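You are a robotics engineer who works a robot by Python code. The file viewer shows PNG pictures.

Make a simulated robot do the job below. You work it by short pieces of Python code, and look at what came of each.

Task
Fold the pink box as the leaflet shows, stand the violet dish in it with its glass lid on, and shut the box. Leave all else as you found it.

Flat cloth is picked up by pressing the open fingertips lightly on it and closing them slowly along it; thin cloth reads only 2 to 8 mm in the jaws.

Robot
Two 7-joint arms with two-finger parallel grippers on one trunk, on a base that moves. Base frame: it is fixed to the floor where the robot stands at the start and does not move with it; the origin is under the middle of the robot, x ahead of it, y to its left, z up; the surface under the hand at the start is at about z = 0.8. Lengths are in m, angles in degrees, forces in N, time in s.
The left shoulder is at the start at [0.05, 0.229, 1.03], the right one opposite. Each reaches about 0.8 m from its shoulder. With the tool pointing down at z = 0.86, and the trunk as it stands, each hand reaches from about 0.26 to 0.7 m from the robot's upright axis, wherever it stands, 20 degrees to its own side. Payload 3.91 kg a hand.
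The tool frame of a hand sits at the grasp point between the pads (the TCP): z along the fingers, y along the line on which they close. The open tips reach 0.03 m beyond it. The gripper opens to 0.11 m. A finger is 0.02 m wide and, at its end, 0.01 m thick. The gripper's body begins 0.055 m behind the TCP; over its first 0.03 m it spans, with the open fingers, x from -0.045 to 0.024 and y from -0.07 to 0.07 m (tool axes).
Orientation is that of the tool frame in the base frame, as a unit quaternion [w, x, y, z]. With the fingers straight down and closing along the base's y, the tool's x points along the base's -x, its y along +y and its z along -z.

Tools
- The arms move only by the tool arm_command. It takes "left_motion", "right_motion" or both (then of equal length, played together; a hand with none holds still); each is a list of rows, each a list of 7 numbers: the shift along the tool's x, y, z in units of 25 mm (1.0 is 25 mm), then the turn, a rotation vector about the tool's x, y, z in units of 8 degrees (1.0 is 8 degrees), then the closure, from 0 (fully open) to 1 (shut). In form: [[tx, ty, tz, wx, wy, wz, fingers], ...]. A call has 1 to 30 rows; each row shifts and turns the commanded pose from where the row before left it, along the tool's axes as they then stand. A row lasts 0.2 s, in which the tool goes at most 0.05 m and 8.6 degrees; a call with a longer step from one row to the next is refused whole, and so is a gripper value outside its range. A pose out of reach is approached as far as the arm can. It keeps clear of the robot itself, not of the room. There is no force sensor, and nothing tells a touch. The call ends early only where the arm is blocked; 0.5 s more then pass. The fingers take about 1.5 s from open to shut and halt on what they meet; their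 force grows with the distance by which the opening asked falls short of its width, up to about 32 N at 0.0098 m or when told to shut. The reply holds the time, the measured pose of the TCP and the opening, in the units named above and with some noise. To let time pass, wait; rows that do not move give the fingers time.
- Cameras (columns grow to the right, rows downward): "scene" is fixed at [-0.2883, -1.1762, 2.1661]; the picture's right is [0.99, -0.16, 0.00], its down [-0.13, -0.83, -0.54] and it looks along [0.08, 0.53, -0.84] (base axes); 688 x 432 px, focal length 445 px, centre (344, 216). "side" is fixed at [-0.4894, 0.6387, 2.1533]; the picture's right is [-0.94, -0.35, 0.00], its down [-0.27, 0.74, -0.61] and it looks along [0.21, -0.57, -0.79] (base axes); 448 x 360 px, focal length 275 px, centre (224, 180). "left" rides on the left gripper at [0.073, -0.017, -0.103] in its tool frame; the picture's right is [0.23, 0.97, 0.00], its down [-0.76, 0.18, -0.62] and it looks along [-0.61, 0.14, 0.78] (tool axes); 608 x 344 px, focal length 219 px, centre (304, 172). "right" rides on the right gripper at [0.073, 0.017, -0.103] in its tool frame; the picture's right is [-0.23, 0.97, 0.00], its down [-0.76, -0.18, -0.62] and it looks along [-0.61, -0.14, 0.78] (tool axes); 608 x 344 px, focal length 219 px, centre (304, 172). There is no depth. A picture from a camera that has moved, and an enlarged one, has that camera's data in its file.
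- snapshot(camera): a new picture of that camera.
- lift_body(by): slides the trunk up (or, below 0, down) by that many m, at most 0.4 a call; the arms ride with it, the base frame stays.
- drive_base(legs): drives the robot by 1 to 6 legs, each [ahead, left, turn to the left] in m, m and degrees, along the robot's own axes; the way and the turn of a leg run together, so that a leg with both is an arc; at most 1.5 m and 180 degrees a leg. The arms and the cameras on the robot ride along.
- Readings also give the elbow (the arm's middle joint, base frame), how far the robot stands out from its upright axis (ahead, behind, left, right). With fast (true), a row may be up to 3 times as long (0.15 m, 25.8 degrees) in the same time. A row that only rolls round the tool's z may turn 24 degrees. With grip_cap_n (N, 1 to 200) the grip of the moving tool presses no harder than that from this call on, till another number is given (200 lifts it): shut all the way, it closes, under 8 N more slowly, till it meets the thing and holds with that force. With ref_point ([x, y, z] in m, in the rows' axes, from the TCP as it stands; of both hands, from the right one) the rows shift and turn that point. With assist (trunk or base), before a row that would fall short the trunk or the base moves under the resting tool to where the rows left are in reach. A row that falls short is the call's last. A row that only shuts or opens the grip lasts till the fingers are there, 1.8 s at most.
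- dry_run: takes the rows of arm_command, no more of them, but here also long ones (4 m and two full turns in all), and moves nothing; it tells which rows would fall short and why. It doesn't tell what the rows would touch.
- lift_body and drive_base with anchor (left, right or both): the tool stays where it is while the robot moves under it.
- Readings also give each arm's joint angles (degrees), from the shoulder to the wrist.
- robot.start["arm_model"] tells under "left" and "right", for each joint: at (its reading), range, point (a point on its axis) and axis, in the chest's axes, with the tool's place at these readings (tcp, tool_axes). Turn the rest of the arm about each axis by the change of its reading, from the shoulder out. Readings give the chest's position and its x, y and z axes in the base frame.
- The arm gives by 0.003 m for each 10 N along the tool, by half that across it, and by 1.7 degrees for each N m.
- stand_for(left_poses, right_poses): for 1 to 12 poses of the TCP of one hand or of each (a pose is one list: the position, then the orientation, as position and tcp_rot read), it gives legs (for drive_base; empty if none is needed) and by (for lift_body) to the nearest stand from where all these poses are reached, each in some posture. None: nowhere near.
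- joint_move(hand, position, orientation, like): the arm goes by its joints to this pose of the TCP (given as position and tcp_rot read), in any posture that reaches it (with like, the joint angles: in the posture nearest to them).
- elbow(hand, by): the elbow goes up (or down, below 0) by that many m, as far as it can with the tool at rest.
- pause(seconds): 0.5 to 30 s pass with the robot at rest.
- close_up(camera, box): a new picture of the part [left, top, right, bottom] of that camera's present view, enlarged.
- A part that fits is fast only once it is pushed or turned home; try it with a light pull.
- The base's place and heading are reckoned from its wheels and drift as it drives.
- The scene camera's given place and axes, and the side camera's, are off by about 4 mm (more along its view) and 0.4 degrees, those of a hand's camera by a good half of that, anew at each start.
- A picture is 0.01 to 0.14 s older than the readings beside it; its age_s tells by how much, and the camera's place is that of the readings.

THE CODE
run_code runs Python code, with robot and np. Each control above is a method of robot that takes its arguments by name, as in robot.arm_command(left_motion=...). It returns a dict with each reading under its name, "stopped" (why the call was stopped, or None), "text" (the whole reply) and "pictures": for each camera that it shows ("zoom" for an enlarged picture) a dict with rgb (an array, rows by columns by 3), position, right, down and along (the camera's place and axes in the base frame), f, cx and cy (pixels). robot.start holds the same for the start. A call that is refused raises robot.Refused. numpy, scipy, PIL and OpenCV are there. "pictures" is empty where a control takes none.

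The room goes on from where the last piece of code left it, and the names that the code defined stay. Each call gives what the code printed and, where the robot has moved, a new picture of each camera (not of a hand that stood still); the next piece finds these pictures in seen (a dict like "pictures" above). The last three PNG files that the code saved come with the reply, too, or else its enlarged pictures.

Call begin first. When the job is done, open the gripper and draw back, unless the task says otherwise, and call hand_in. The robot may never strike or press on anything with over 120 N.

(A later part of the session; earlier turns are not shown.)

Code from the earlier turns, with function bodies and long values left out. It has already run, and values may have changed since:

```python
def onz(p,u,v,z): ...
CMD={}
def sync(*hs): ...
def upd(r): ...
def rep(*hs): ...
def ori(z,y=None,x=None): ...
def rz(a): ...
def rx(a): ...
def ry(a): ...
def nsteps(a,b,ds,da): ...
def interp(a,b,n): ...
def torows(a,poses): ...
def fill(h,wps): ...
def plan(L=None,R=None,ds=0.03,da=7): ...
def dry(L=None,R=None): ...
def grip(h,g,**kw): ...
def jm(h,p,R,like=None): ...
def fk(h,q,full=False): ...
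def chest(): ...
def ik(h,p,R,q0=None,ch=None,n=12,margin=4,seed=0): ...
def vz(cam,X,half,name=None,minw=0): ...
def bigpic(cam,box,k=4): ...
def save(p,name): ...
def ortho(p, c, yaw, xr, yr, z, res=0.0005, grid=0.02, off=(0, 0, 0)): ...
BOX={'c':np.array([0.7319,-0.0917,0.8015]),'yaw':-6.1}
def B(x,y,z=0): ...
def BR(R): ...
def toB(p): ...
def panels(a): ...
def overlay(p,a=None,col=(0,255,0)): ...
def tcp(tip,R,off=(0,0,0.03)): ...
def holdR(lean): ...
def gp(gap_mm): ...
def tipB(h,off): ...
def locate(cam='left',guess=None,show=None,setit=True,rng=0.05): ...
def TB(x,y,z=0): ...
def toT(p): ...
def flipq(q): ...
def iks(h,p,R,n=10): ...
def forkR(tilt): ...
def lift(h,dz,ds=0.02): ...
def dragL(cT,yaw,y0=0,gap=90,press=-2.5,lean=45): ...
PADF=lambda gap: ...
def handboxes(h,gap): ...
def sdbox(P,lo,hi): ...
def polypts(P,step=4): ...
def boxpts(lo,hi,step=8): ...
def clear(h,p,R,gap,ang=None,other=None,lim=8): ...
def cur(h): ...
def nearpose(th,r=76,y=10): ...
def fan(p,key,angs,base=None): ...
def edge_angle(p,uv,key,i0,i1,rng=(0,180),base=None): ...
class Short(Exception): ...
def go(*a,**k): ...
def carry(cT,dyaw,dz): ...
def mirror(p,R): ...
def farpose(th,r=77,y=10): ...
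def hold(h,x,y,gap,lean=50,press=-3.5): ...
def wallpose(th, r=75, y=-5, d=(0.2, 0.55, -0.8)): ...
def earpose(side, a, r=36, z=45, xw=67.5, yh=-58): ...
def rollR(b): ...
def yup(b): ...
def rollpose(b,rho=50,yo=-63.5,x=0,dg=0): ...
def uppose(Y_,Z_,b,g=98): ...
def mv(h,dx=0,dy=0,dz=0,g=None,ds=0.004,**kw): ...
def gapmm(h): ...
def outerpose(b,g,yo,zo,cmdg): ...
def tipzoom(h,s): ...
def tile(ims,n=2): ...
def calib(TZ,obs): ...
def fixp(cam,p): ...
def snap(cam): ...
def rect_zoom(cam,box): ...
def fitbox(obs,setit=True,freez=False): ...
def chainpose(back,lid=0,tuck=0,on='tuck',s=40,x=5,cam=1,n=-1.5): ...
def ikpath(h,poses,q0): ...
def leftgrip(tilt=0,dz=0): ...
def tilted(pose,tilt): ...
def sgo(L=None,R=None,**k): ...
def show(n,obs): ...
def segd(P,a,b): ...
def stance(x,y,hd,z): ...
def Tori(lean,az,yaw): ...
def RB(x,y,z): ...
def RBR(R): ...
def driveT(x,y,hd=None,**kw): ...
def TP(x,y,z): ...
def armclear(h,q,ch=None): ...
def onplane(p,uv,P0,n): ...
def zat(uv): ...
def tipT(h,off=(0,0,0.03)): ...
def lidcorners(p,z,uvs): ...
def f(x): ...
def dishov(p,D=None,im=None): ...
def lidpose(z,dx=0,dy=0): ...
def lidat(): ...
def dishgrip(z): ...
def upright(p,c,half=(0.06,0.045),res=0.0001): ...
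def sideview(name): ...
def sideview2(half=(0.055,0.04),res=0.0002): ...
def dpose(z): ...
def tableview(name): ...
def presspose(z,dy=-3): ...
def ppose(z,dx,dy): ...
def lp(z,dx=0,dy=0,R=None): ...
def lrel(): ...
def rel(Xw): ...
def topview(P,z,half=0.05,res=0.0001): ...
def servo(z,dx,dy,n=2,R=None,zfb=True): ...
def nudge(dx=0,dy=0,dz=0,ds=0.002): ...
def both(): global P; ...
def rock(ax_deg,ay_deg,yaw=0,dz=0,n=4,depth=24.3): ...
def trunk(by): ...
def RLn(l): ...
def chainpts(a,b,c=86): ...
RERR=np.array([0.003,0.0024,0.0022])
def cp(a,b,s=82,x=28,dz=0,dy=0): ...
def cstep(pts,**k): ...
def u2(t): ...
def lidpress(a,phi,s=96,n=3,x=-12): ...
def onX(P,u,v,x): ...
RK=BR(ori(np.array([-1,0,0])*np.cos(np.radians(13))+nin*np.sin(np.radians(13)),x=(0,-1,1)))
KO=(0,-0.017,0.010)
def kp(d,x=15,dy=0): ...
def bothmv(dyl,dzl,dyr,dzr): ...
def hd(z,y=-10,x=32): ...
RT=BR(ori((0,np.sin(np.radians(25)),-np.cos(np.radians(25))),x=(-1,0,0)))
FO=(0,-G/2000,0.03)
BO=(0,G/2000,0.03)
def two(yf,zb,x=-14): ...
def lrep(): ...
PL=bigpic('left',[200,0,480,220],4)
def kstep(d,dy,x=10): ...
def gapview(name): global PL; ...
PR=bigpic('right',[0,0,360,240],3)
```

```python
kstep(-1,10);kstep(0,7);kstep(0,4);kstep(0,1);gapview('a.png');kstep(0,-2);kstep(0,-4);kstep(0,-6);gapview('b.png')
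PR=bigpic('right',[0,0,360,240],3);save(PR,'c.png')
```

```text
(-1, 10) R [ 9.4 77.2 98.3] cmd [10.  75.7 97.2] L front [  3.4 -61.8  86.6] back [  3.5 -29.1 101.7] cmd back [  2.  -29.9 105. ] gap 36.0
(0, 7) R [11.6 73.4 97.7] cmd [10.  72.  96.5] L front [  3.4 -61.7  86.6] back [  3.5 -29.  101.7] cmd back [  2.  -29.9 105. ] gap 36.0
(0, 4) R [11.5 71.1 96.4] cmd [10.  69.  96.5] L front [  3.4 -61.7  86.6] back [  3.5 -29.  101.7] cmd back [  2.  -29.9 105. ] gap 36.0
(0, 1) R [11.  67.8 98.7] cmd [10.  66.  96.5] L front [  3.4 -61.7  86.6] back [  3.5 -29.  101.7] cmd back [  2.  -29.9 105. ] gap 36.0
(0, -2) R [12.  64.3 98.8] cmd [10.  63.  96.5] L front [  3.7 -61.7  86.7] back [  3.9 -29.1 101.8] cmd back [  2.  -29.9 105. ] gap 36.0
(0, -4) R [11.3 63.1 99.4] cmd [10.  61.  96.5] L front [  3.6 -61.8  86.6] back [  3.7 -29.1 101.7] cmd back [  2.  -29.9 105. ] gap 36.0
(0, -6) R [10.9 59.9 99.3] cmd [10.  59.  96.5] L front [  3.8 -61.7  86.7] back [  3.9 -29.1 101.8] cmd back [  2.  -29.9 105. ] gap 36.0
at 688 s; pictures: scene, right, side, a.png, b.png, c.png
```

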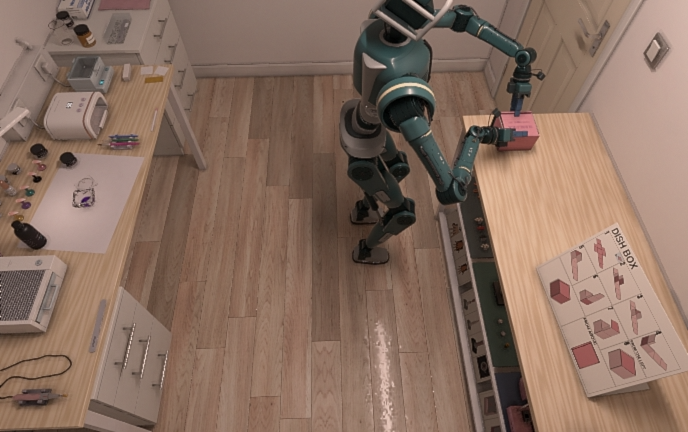

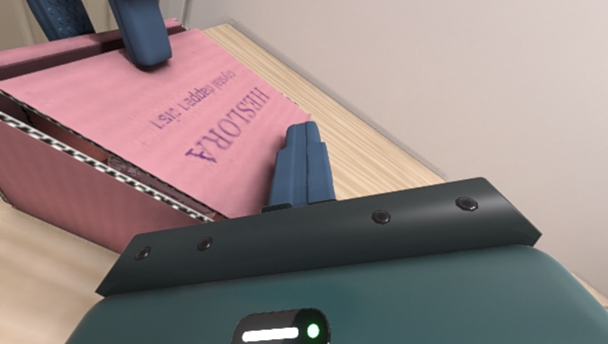

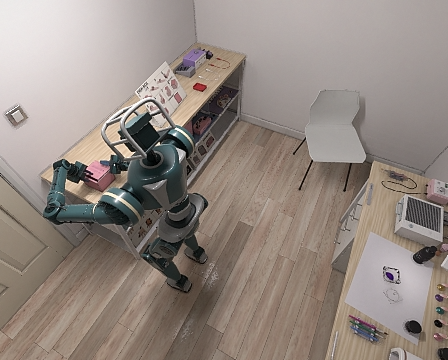

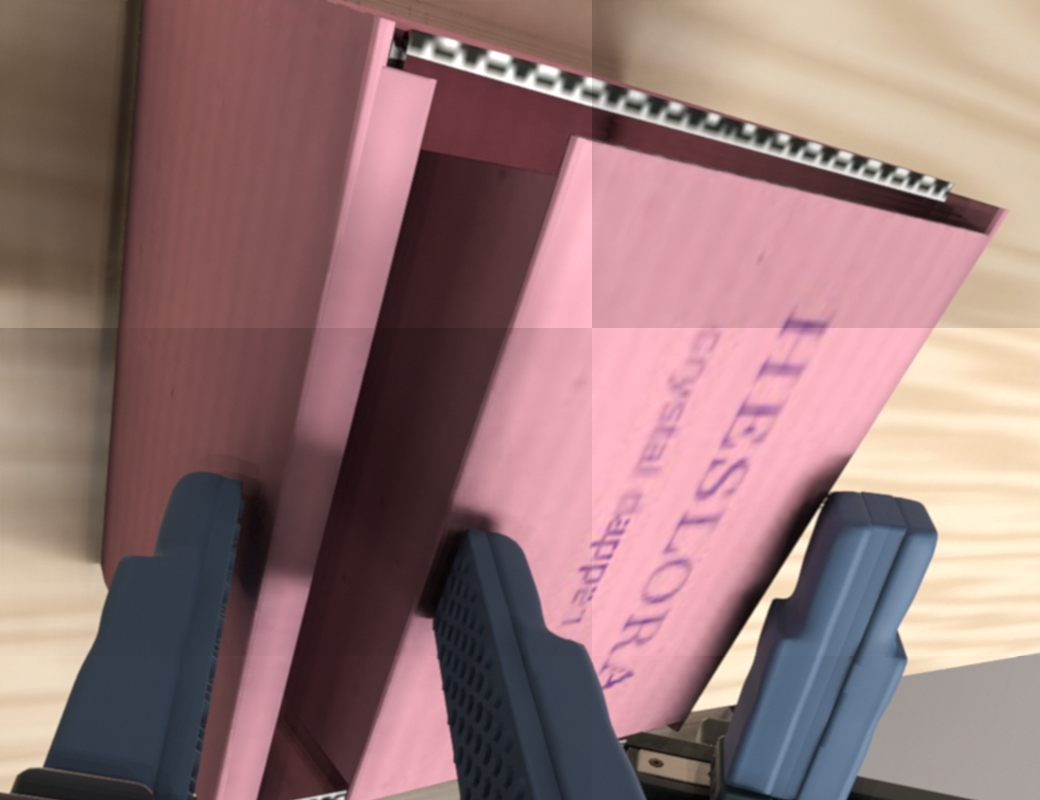

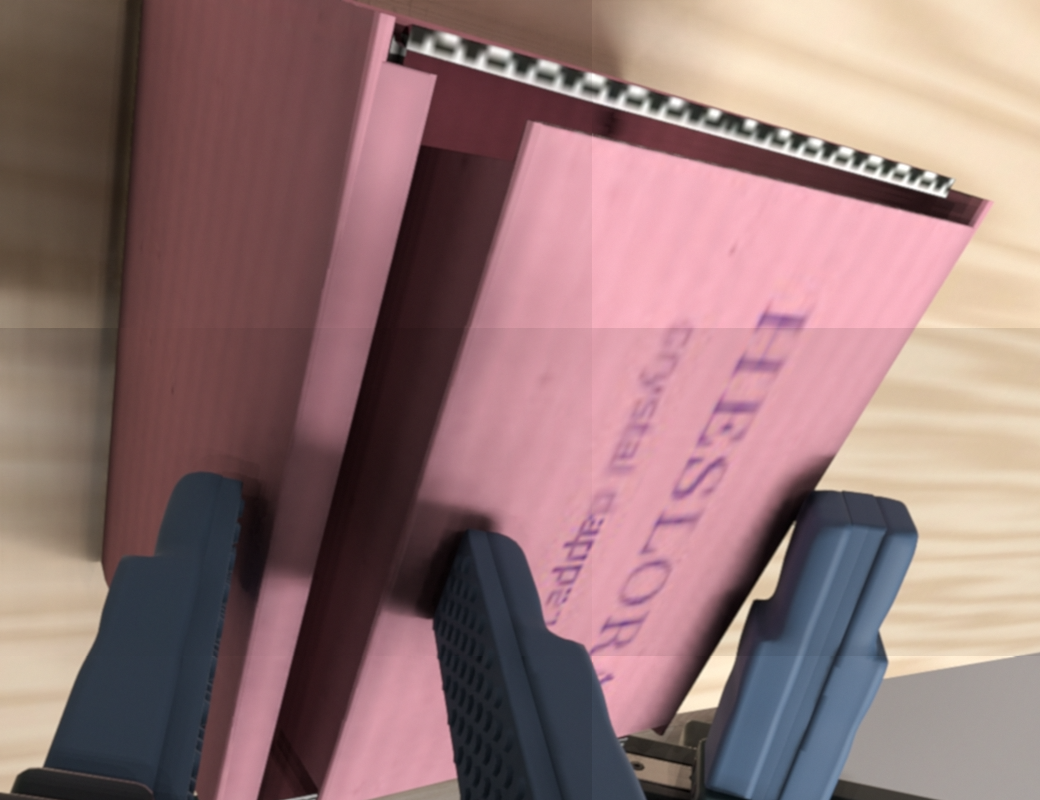

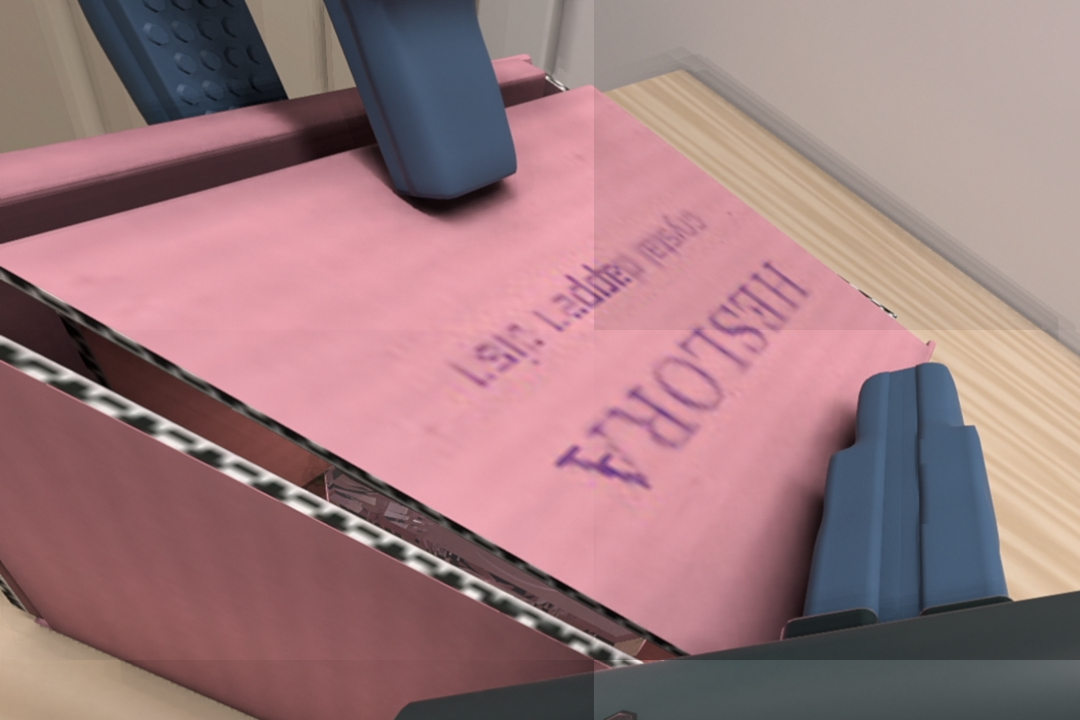

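```python
def ptB(P,u,v,z): return toB(onz(P,u,v,BOX['c'][2]+z/1000))
print(ptB(PL,528,122,102),ptB(PL,436,75,96.5),ptB(PL,992,201,96.5),ptB(PL,953,178,95.5))
kstep(0,-8);kstep(0,-10);gapview('a.png');kstep(0,-12);gapview('b.png')
```

```text
[-63.4 -42.3 102. ] [-65.4 -53.1  96.5] [-67.7  64.9  96.5] [-69.3  52.2  95.5]
(0, -8) R [11.8 57.4 98.4] cmd [10.  57.  96.5] L front [  3.7 -61.8  86.8] back [  3.9 -29.2 101.9] cmd back [  2.  -29.9 105. ] gap 36.0
(0, -10) R [ 10.5  55.2 100. ] cmd [10.  55.  96.5] L front [  3.7 -61.8  86.7] back [  3.9 -29.2 101.8] cmd back [  2.  -29.9 105. ] gap 36.0
(0, -12) R [11.3 52.9 98.8] cmd [10.  53.  96.5] L front [  3.7 -61.7  86.8] back [  3.9 -29.1 101.9] cmd back [  2.  -29.9 105. ] gap 36.0
at 689 s; pictures: scene, right, side, a.png, b.png
```

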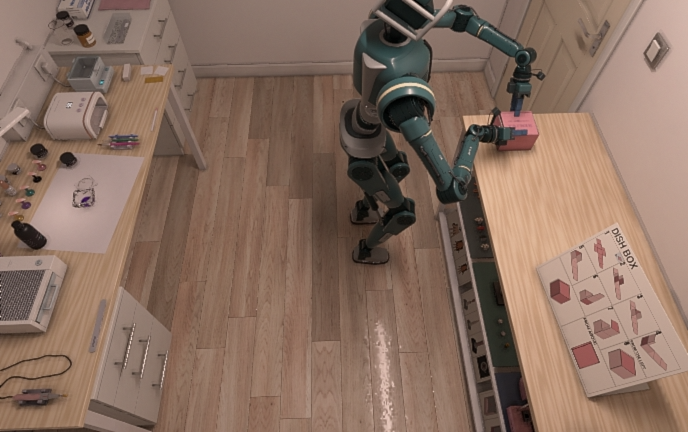

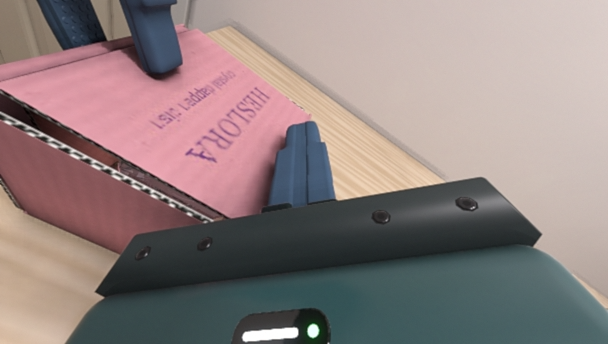

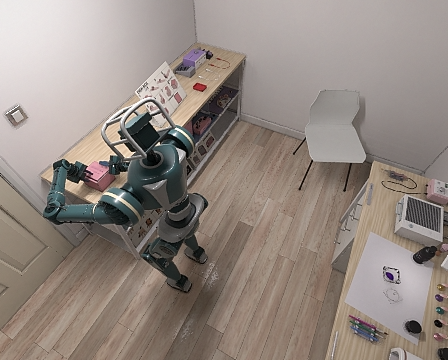

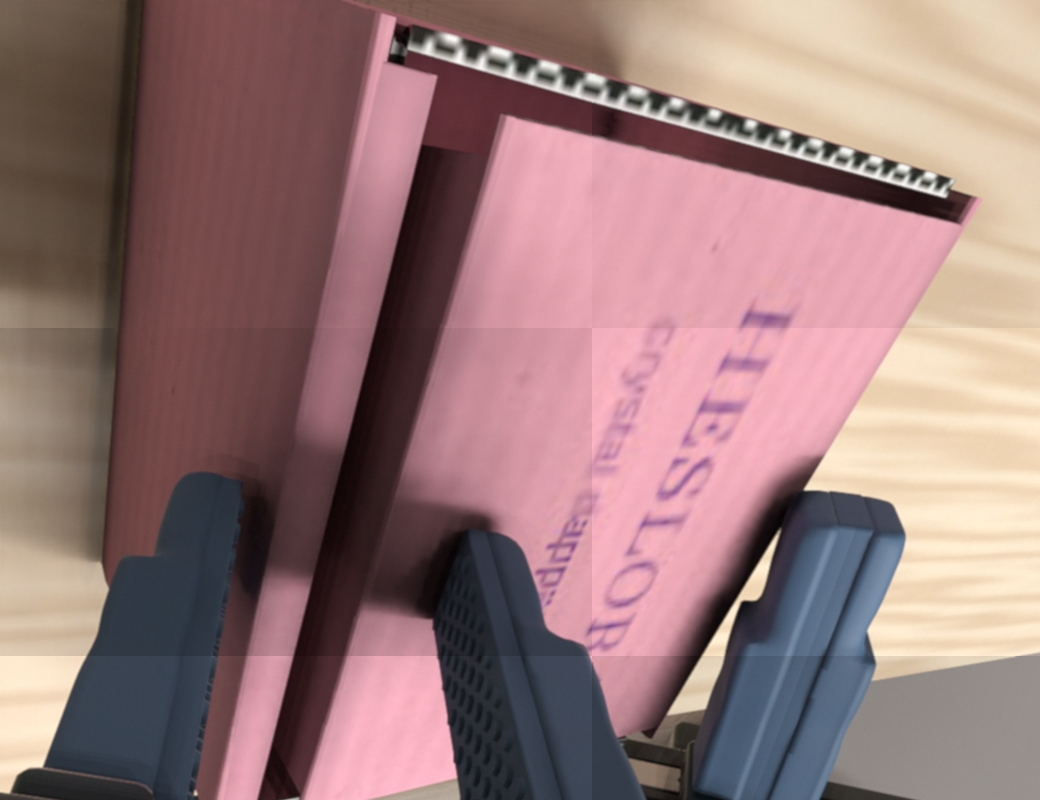

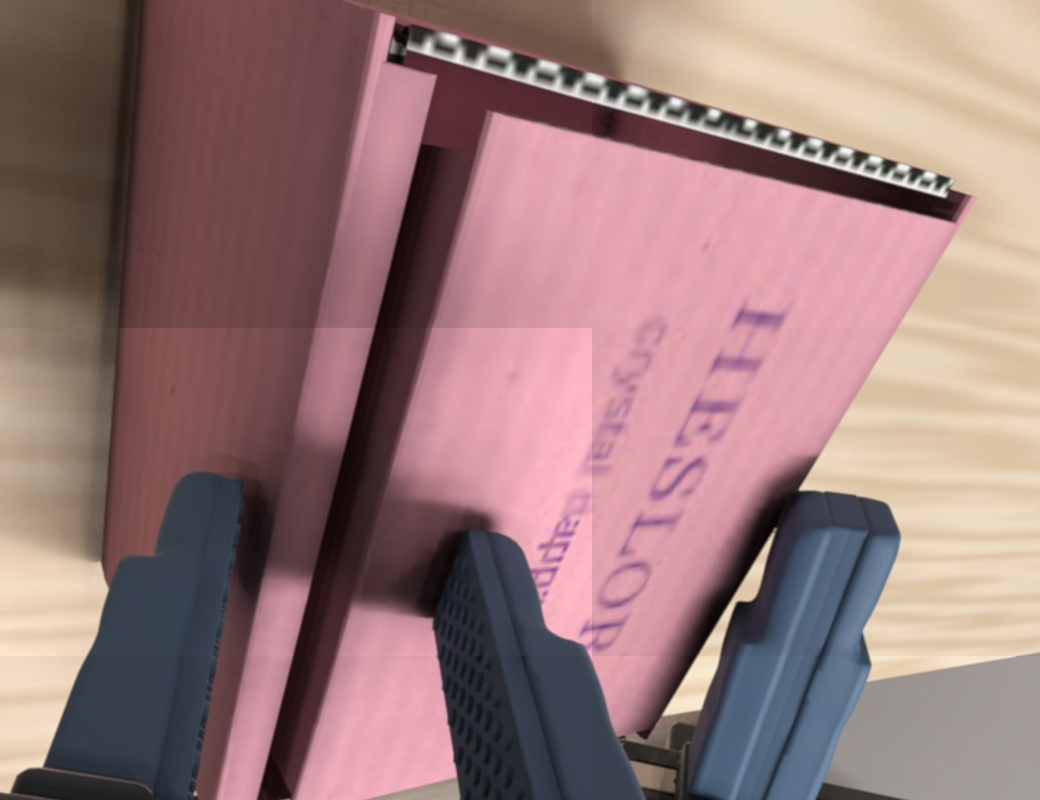

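```python
print(ptB(PL,488,112,102),ptB(PL,973,197,96.5),ptB(PL,953,178,95.5))
kstep(0,-14);kstep(0,-15.5);gapview('a.png')
for z in (102,99,96,94):
    go(L=[two(-62.5,z,x=2)],ds=0.002);lrep()
gapview('b.png')
PR=bigpic('right',[0,0,360,240],3);save(PR,'c.png')
```

```text
[-63.5 -48.3 102. ] [-67.5  59.   96.5] [-69.3  52.2  95.5]
(0, -14) R [11.  52.2 98.6] cmd [10.  51.  96.5] L front [  2.6 -61.4  86.8] back [  2.8 -28.7 101.9] cmd back [  2.  -29.9 105. ] gap 36.0
(0, -15.5) R [ 9.9 51.8 99.5] cmd [10.  49.5 96.5] L front [  2.7 -61.5  86.9] back [  2.9 -28.8 102. ] cmd back [  2.  -29.9 105. ] gap 36.0
L front [  2.6 -61.   83.1] back [  2.8 -28.3  98.2] cmd back [  2.  -29.9 102. ] gap 36.0
L front [  2.8 -61.7  81.1] back [  2.9 -29.1  96.3] cmd back [  2.  -29.9  99. ] gap 36.1
L front [  2.4 -62.1  81.1] back [  2.5 -29.5  96.4] cmd back [  2.  -29.9  96. ] gap 36.4
L front [  3.  -61.2  80.5] back [  3.1 -28.6  95.8] cmd back [  2.  -29.9  94. ] gap 36.0
at 693 s; pictures: scene, right, left, side, a.png, b.png, c.png
```

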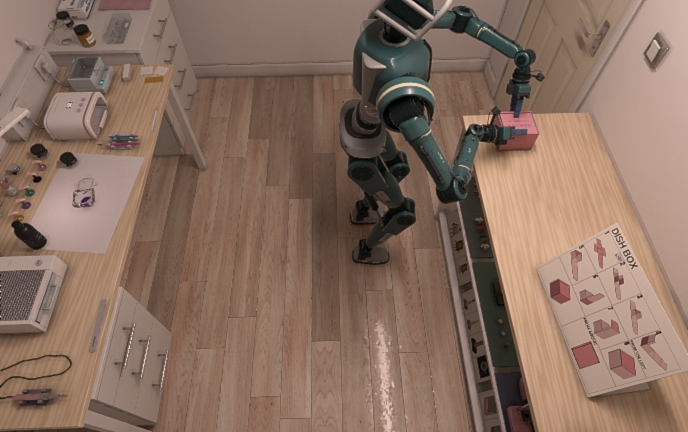

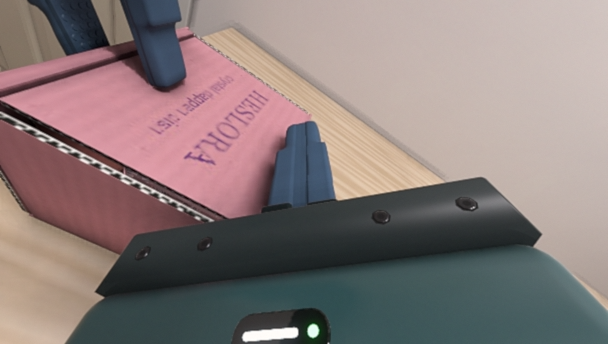

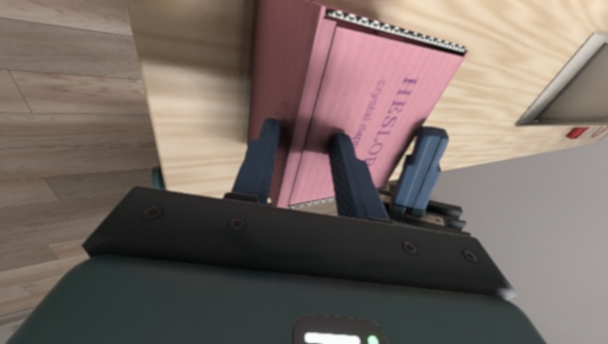

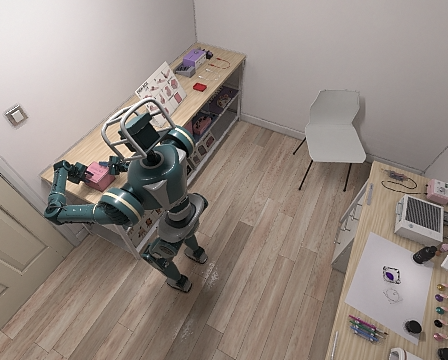

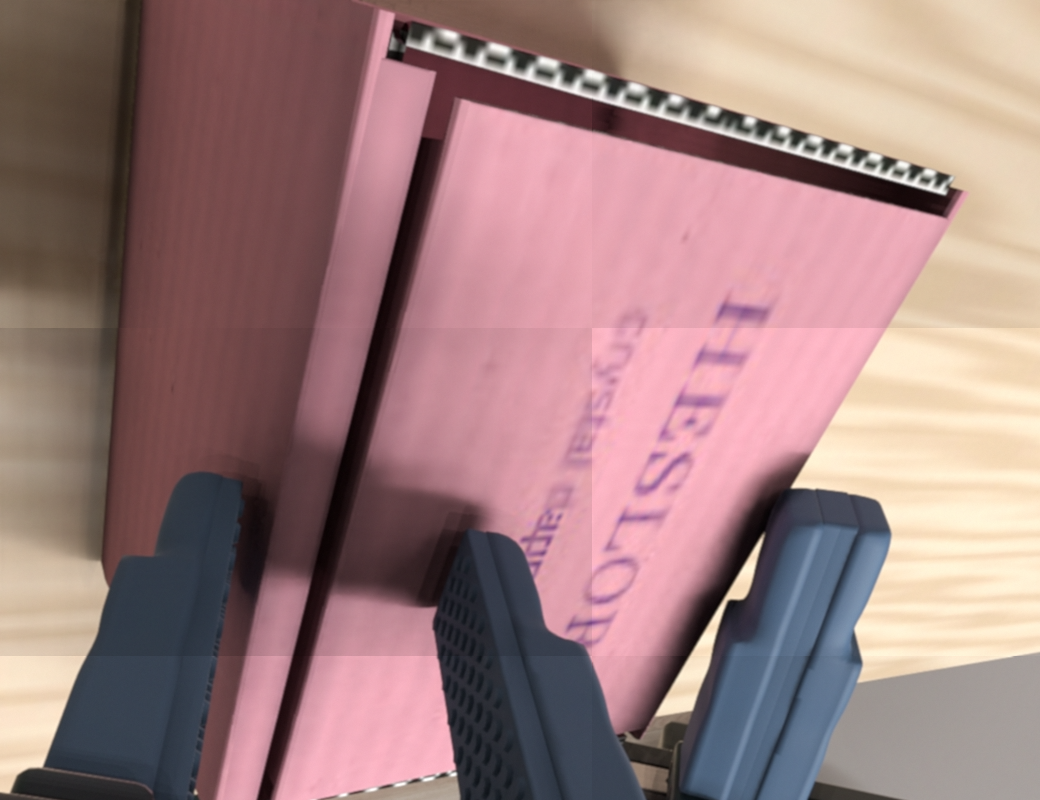

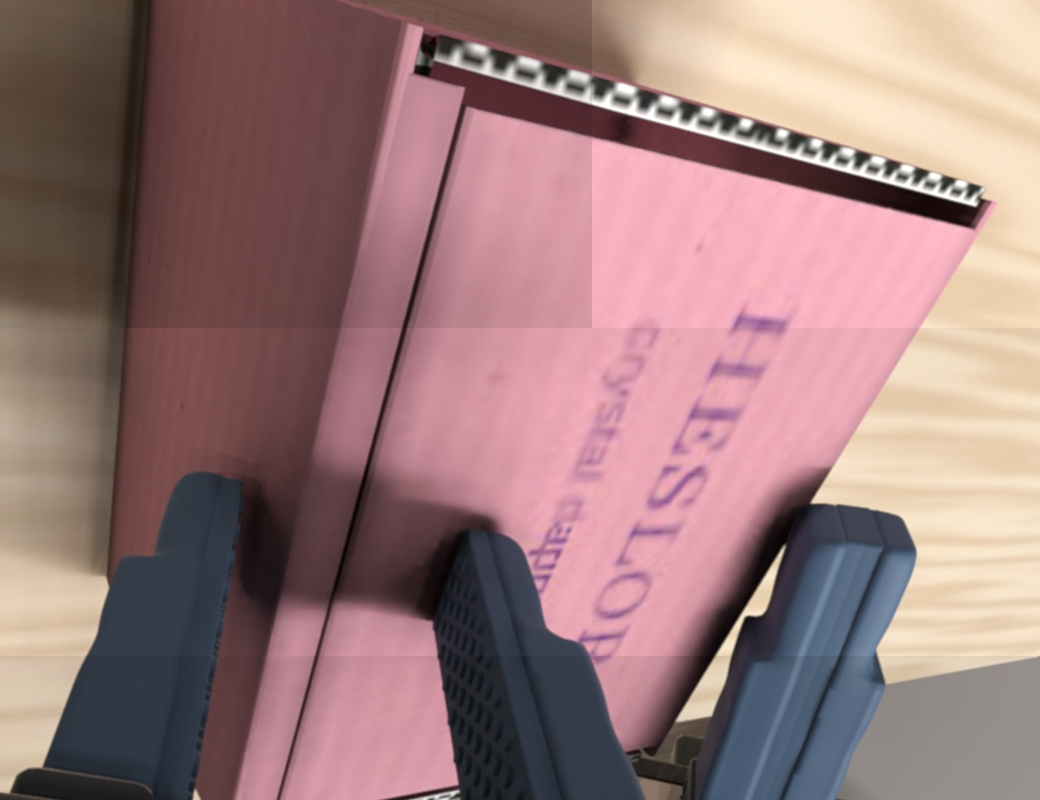

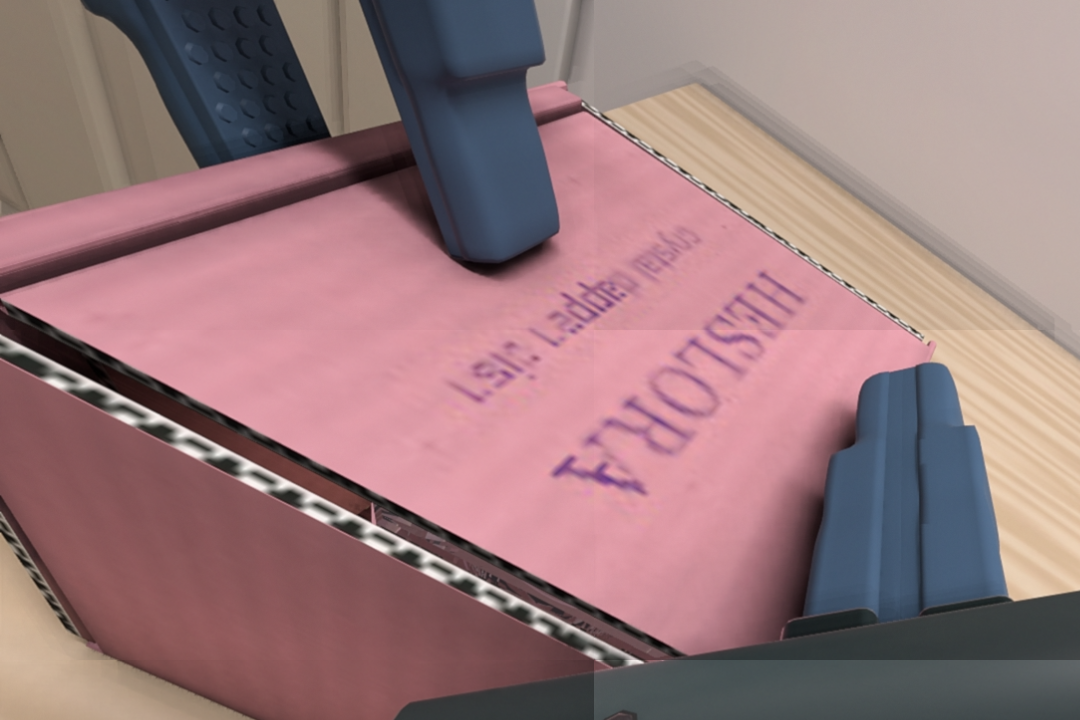

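```python
go(L=[two(-62.5,90.5,x=2)],ds=0.002);lrep();robot.pause(seconds=5)
go(L=[two(-62.5,99,x=2)],ds=0.002);lrep()
go(L=[two(-62.5,106,x=2)],ds=0.002);robot.pause(seconds=1);lrep()
gapview('a.png')
PR=bigpic('right',[0,0,360,240],3);save(PR,'b.png')
```

```text
L front [  2.7 -60.9  79.9] back [  3.  -28.5  95.5] cmd back [  2.  -29.9  90.5] gap 36.3
L front [  3.  -62.6  80.5] back [  3.1 -30.   95.7] cmd back [  2.  -29.9  99. ] gap 36.1
L front [  2.9 -62.   87.2] back [  3.1 -29.3 102.4] cmd back [  2.  -29.9 106. ] gap 36.1
at 702 s; pictures: scene, left, side, a.png, b.png
```

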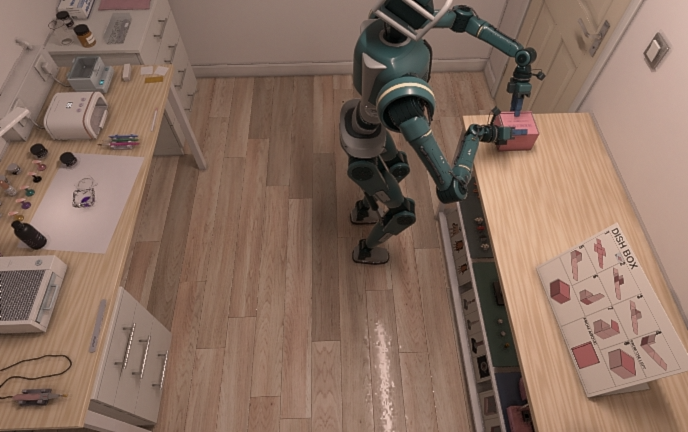

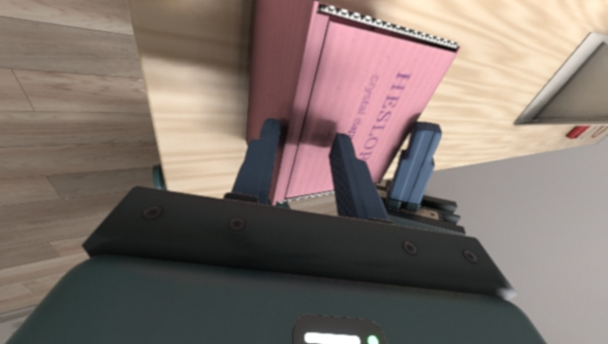

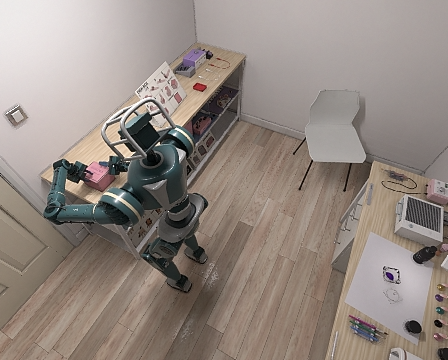

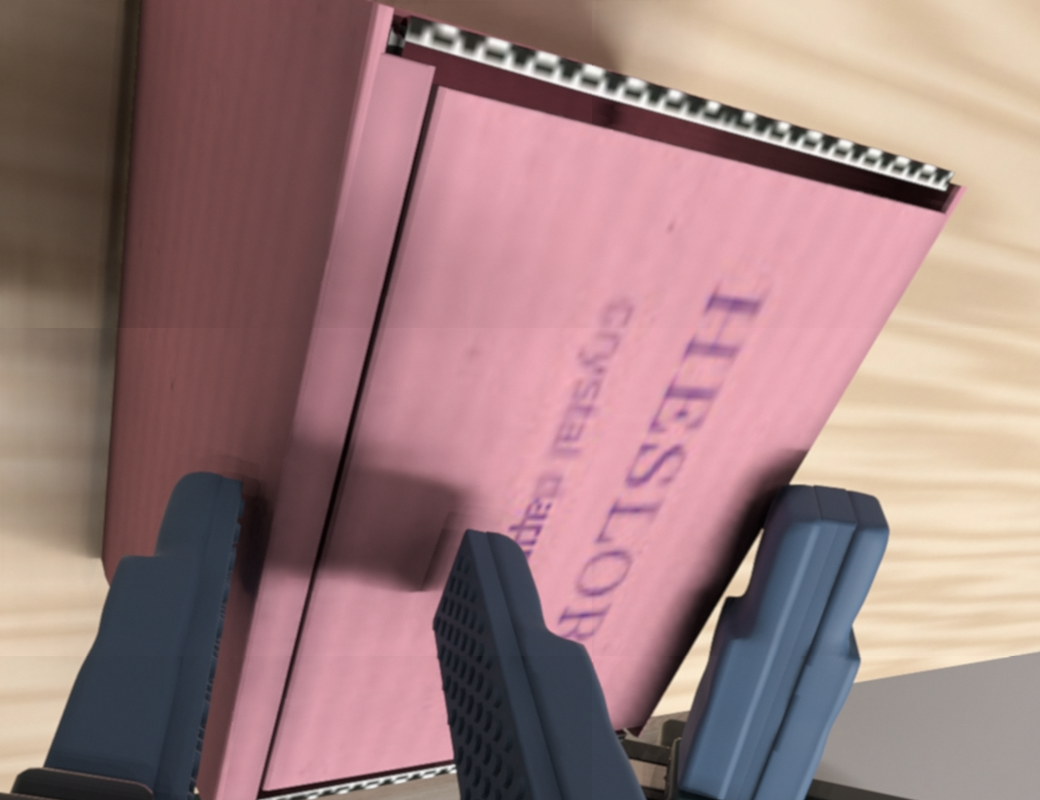

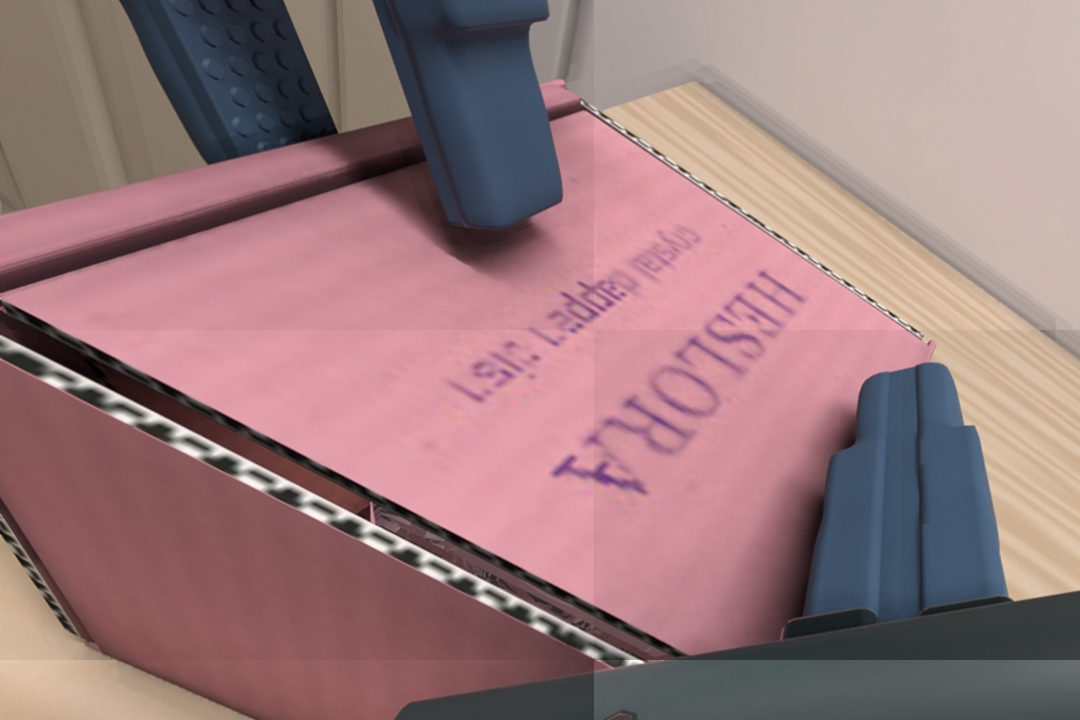

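```python
kstep(-2,-14);kstep(-5,-13);gapview('a.png');kstep(-12,-12);robot.pause(seconds=2)
gapview('b.png')
PR=bigpic('right',[0,0,360,240],3);save(PR,'c.png')
```

```text
(-2, -14) R [ 9.8 52.9 99.3] cmd [10.  52.4 97.9] L front [  2.7 -61.9  86.8] back [  2.8 -29.3 102. ] cmd back [  2.  -29.9 106. ] gap 36.1
(-5, -13) R [ 11.5  55.7 100.3] cmd [ 10.   55.5 100. ] L front [  2.5 -62.   86.8] back [  2.6 -29.4 102. ] cmd back [  2.  -29.9 106. ] gap 36.1
(-12, -12) R [ 11.1  62.2 106.9] cmd [ 10.   61.5 105. ] L front [  2.5 -62.   86.7] back [  2.6 -29.4 101.9] cmd back [  2.  -29.9 106. ] gap 36.1
at 707 s; pictures: scene, right, side, a.png, b.png, c.png
```

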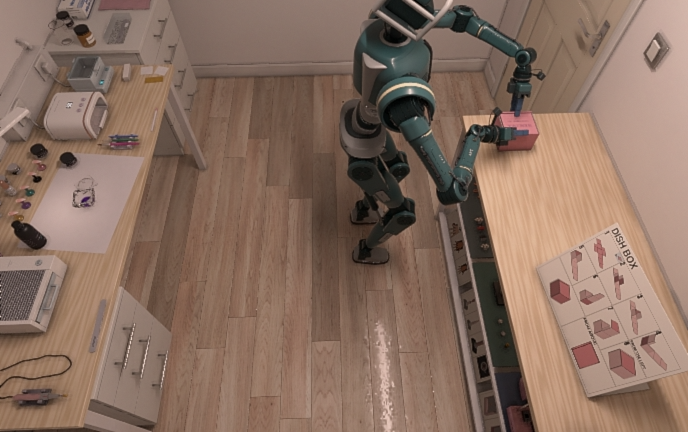

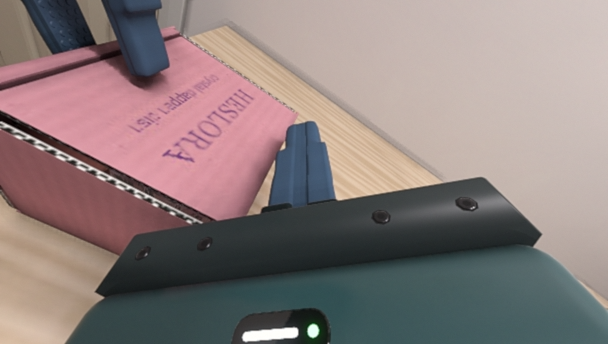

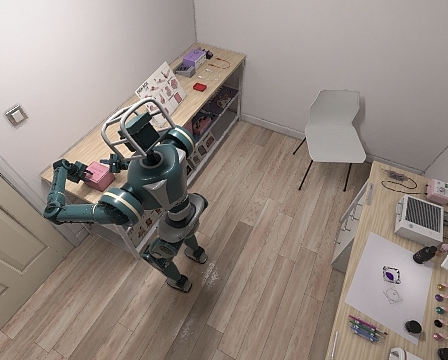

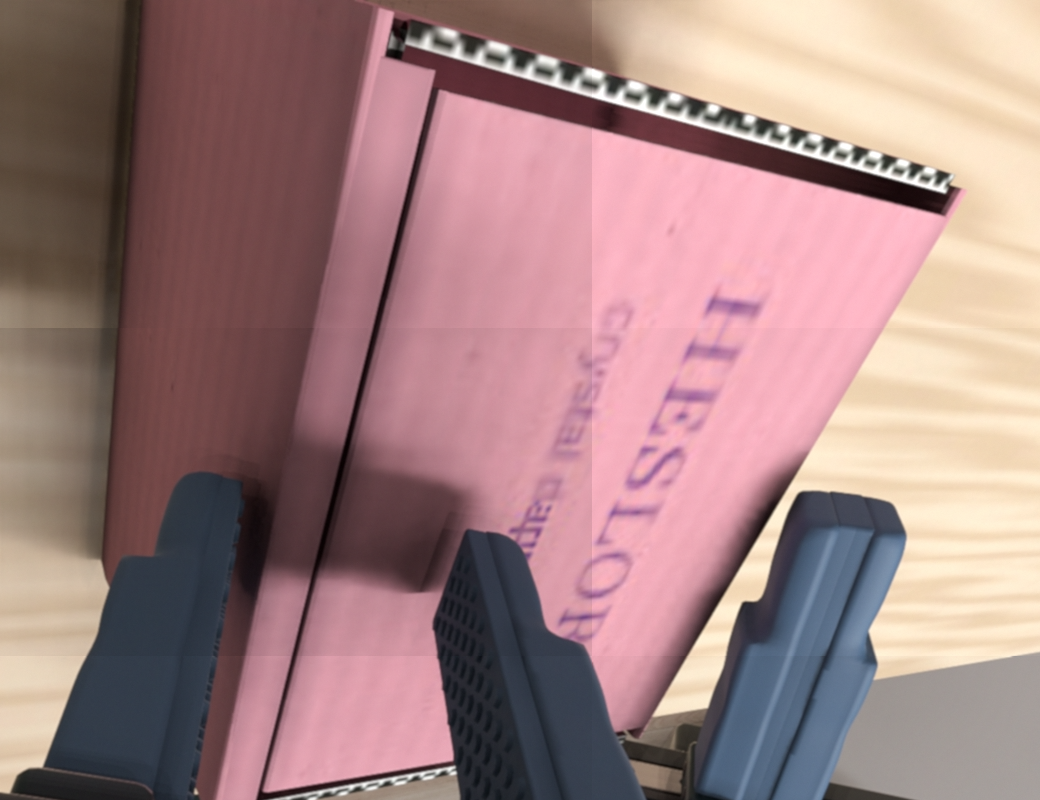

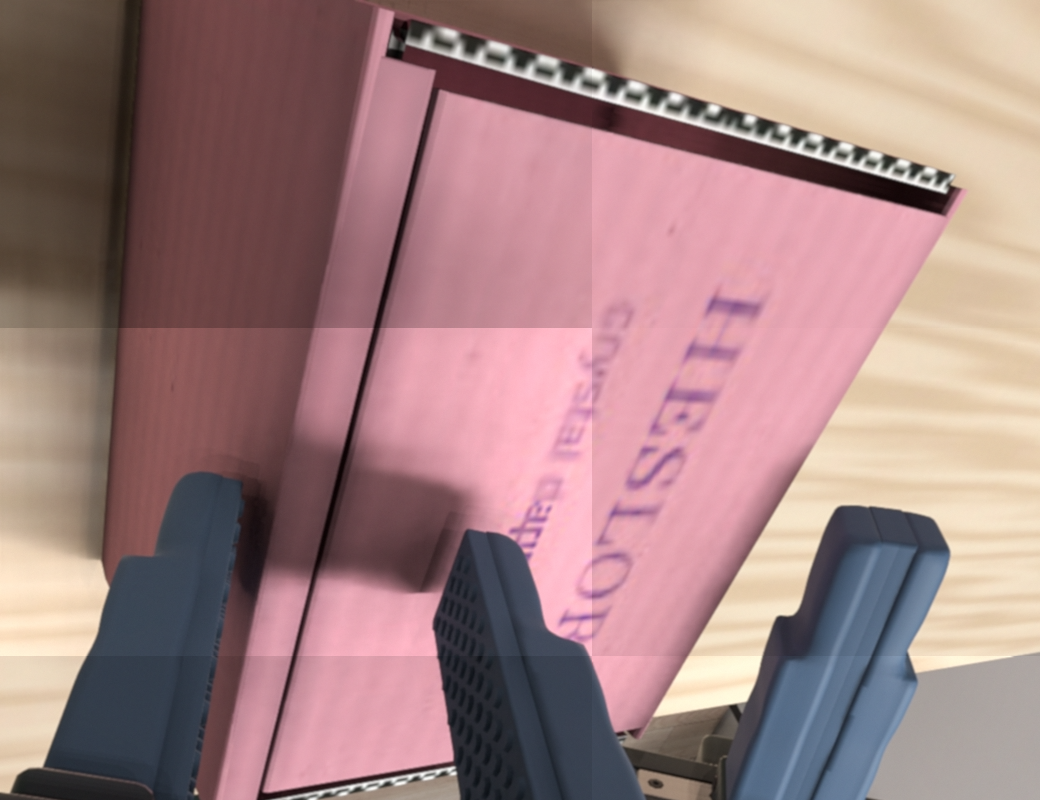

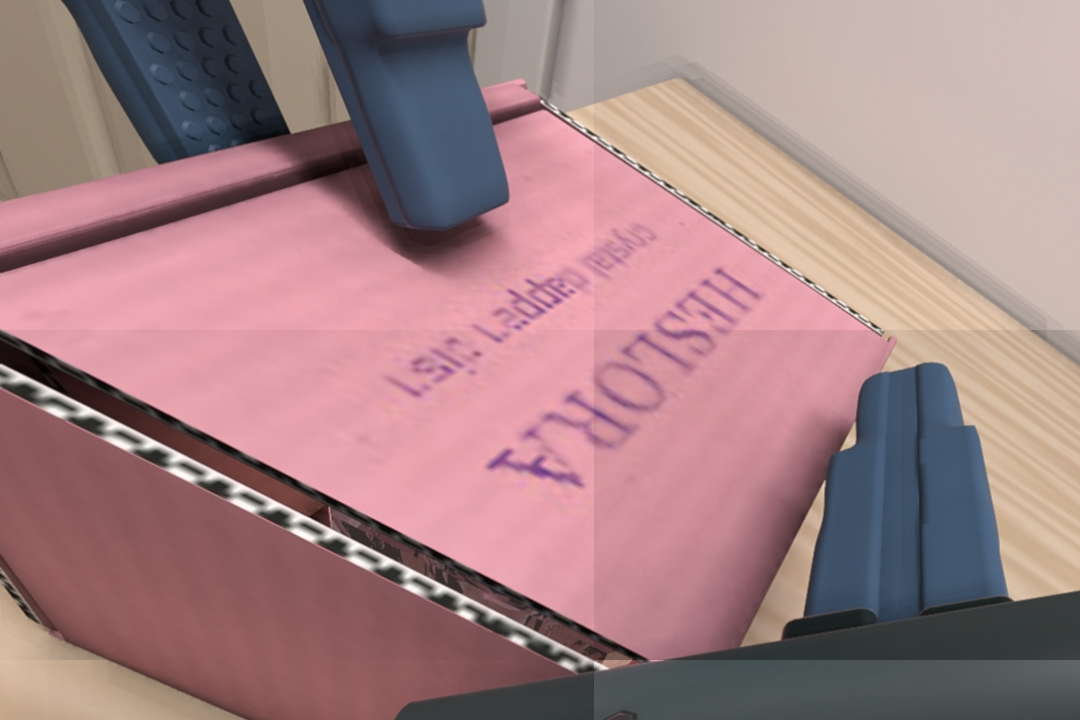

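```python
go(L=[two(-67,108,x=2)],ds=0.003)
robot.pause(seconds=1);gapview('a.png');A0=PL['rgb'].copy()
robot.pause(seconds=30);gapview('b.png')
print('mean diff',np.abs(PL['rgb'].astype(float)-A0).mean())
lrep()
```

```text
mean diff 4.4337512019230765
L front [  2.3 -66.4  88.7] back [  2.4 -33.7 103.9] cmd back [  2.  -34.4 108. ] gap 36.1
at 739 s; pictures: scene, left, side, a.png, b.png
```

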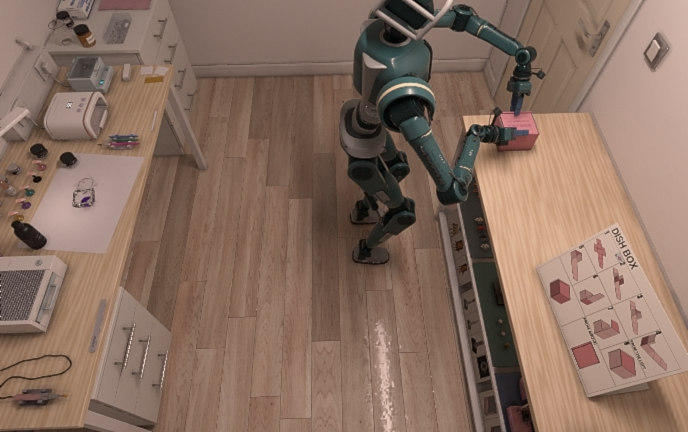

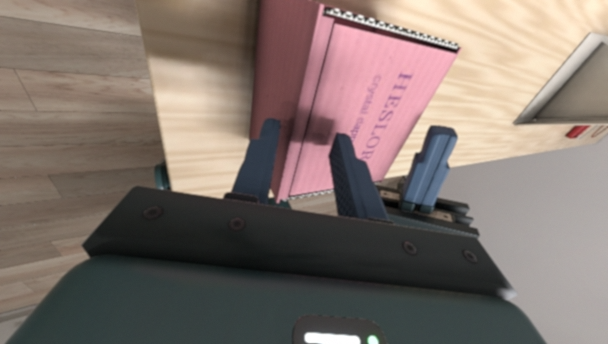

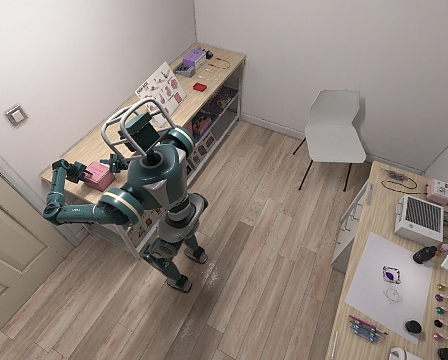

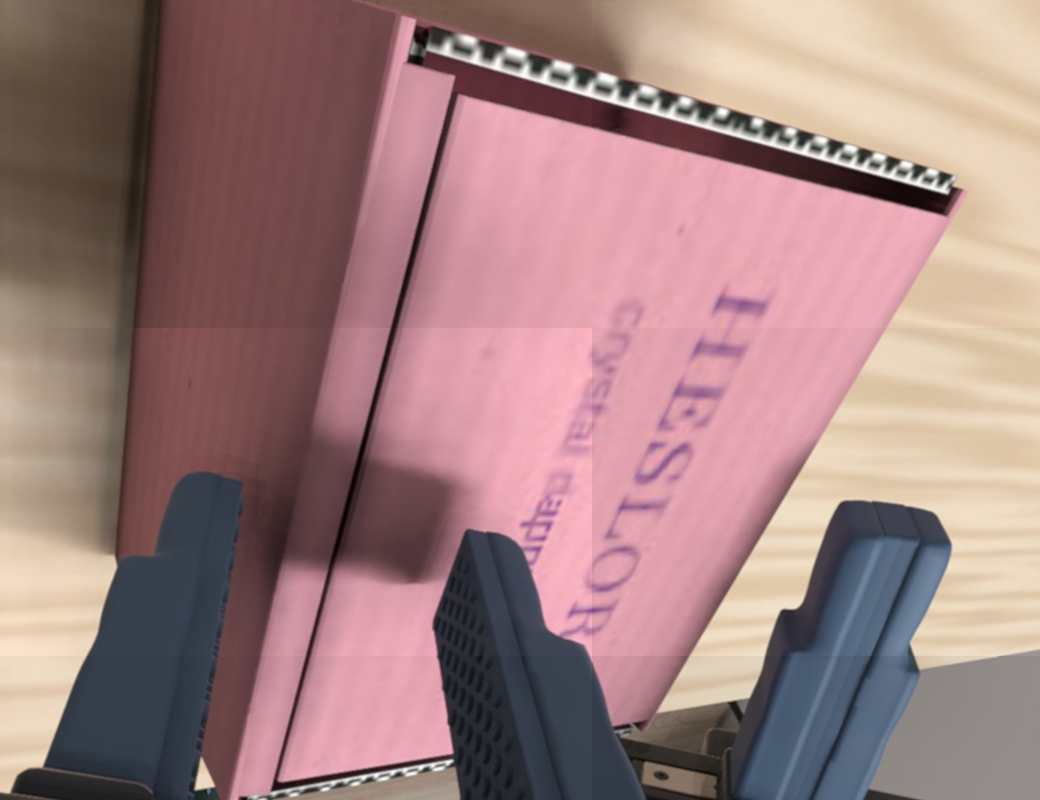

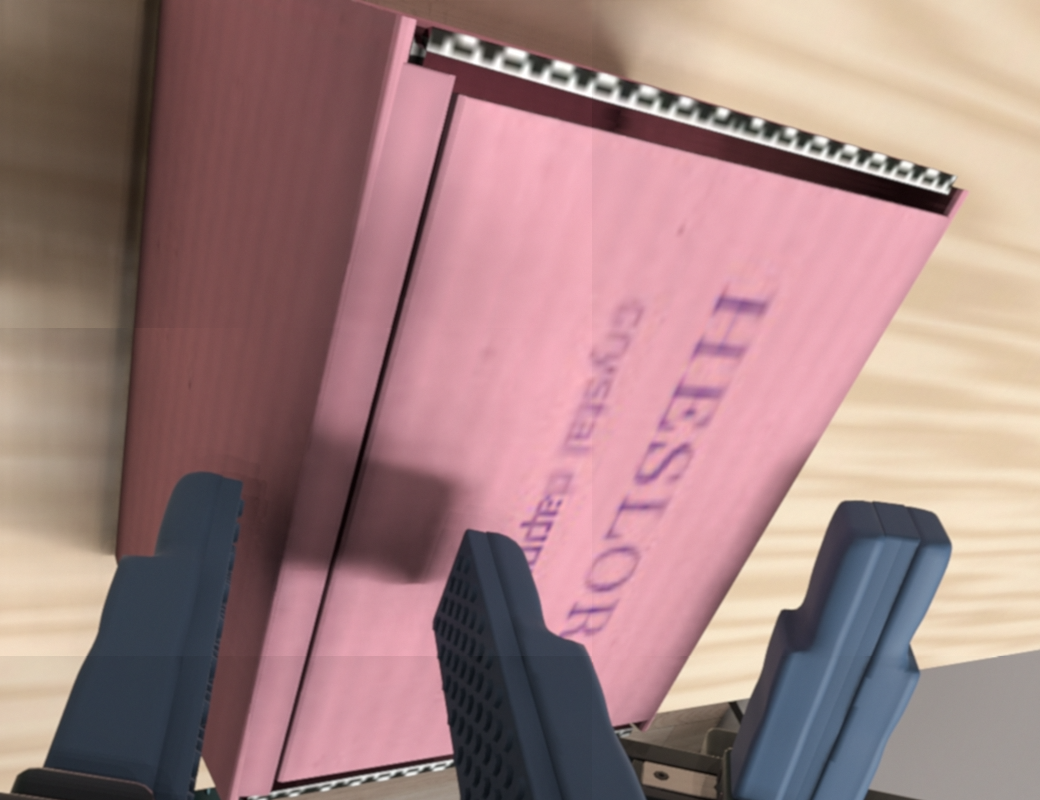

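```python
def zz(): return rect_zoom('left',[300,0,402,58])['rgb']
def prof(im):
    g=im.astype(float).mean(2);return g
ims=[zz()]
for i in range(2):
    robot.pause(seconds=30);ims.append(zz())
def gapw(im):
    g=im.astype(float).mean(2);w=[];c=[]
    for r in range(200,330,5):
        row=g[r];k=np.argmin(row[60:260])+60;seg=row[k-12:k+13];bg=np.linspace(seg[:3].mean(),seg[-3:].mean(),25)
        d=np.clip(1-seg/bg,0,1);w.append(d.sum());c.append((d*np.arange(k-12,k+13)).sum()/d.sum())
    return np.mean(w).round(2),np.mean(c).round(2)
print([gapw(i) for i in ims],ims[0].shape)
save(np.vstack(ims),'a.png')
```

```text
[(np.float64(7.97), np.float64(169.25)), (np.float64(8.02), np.float64(169.29)), (np.float64(8.02), np.float64(169.21))] (344, 608, 3)
at 799 s; pictures: scene, side, a.png
```

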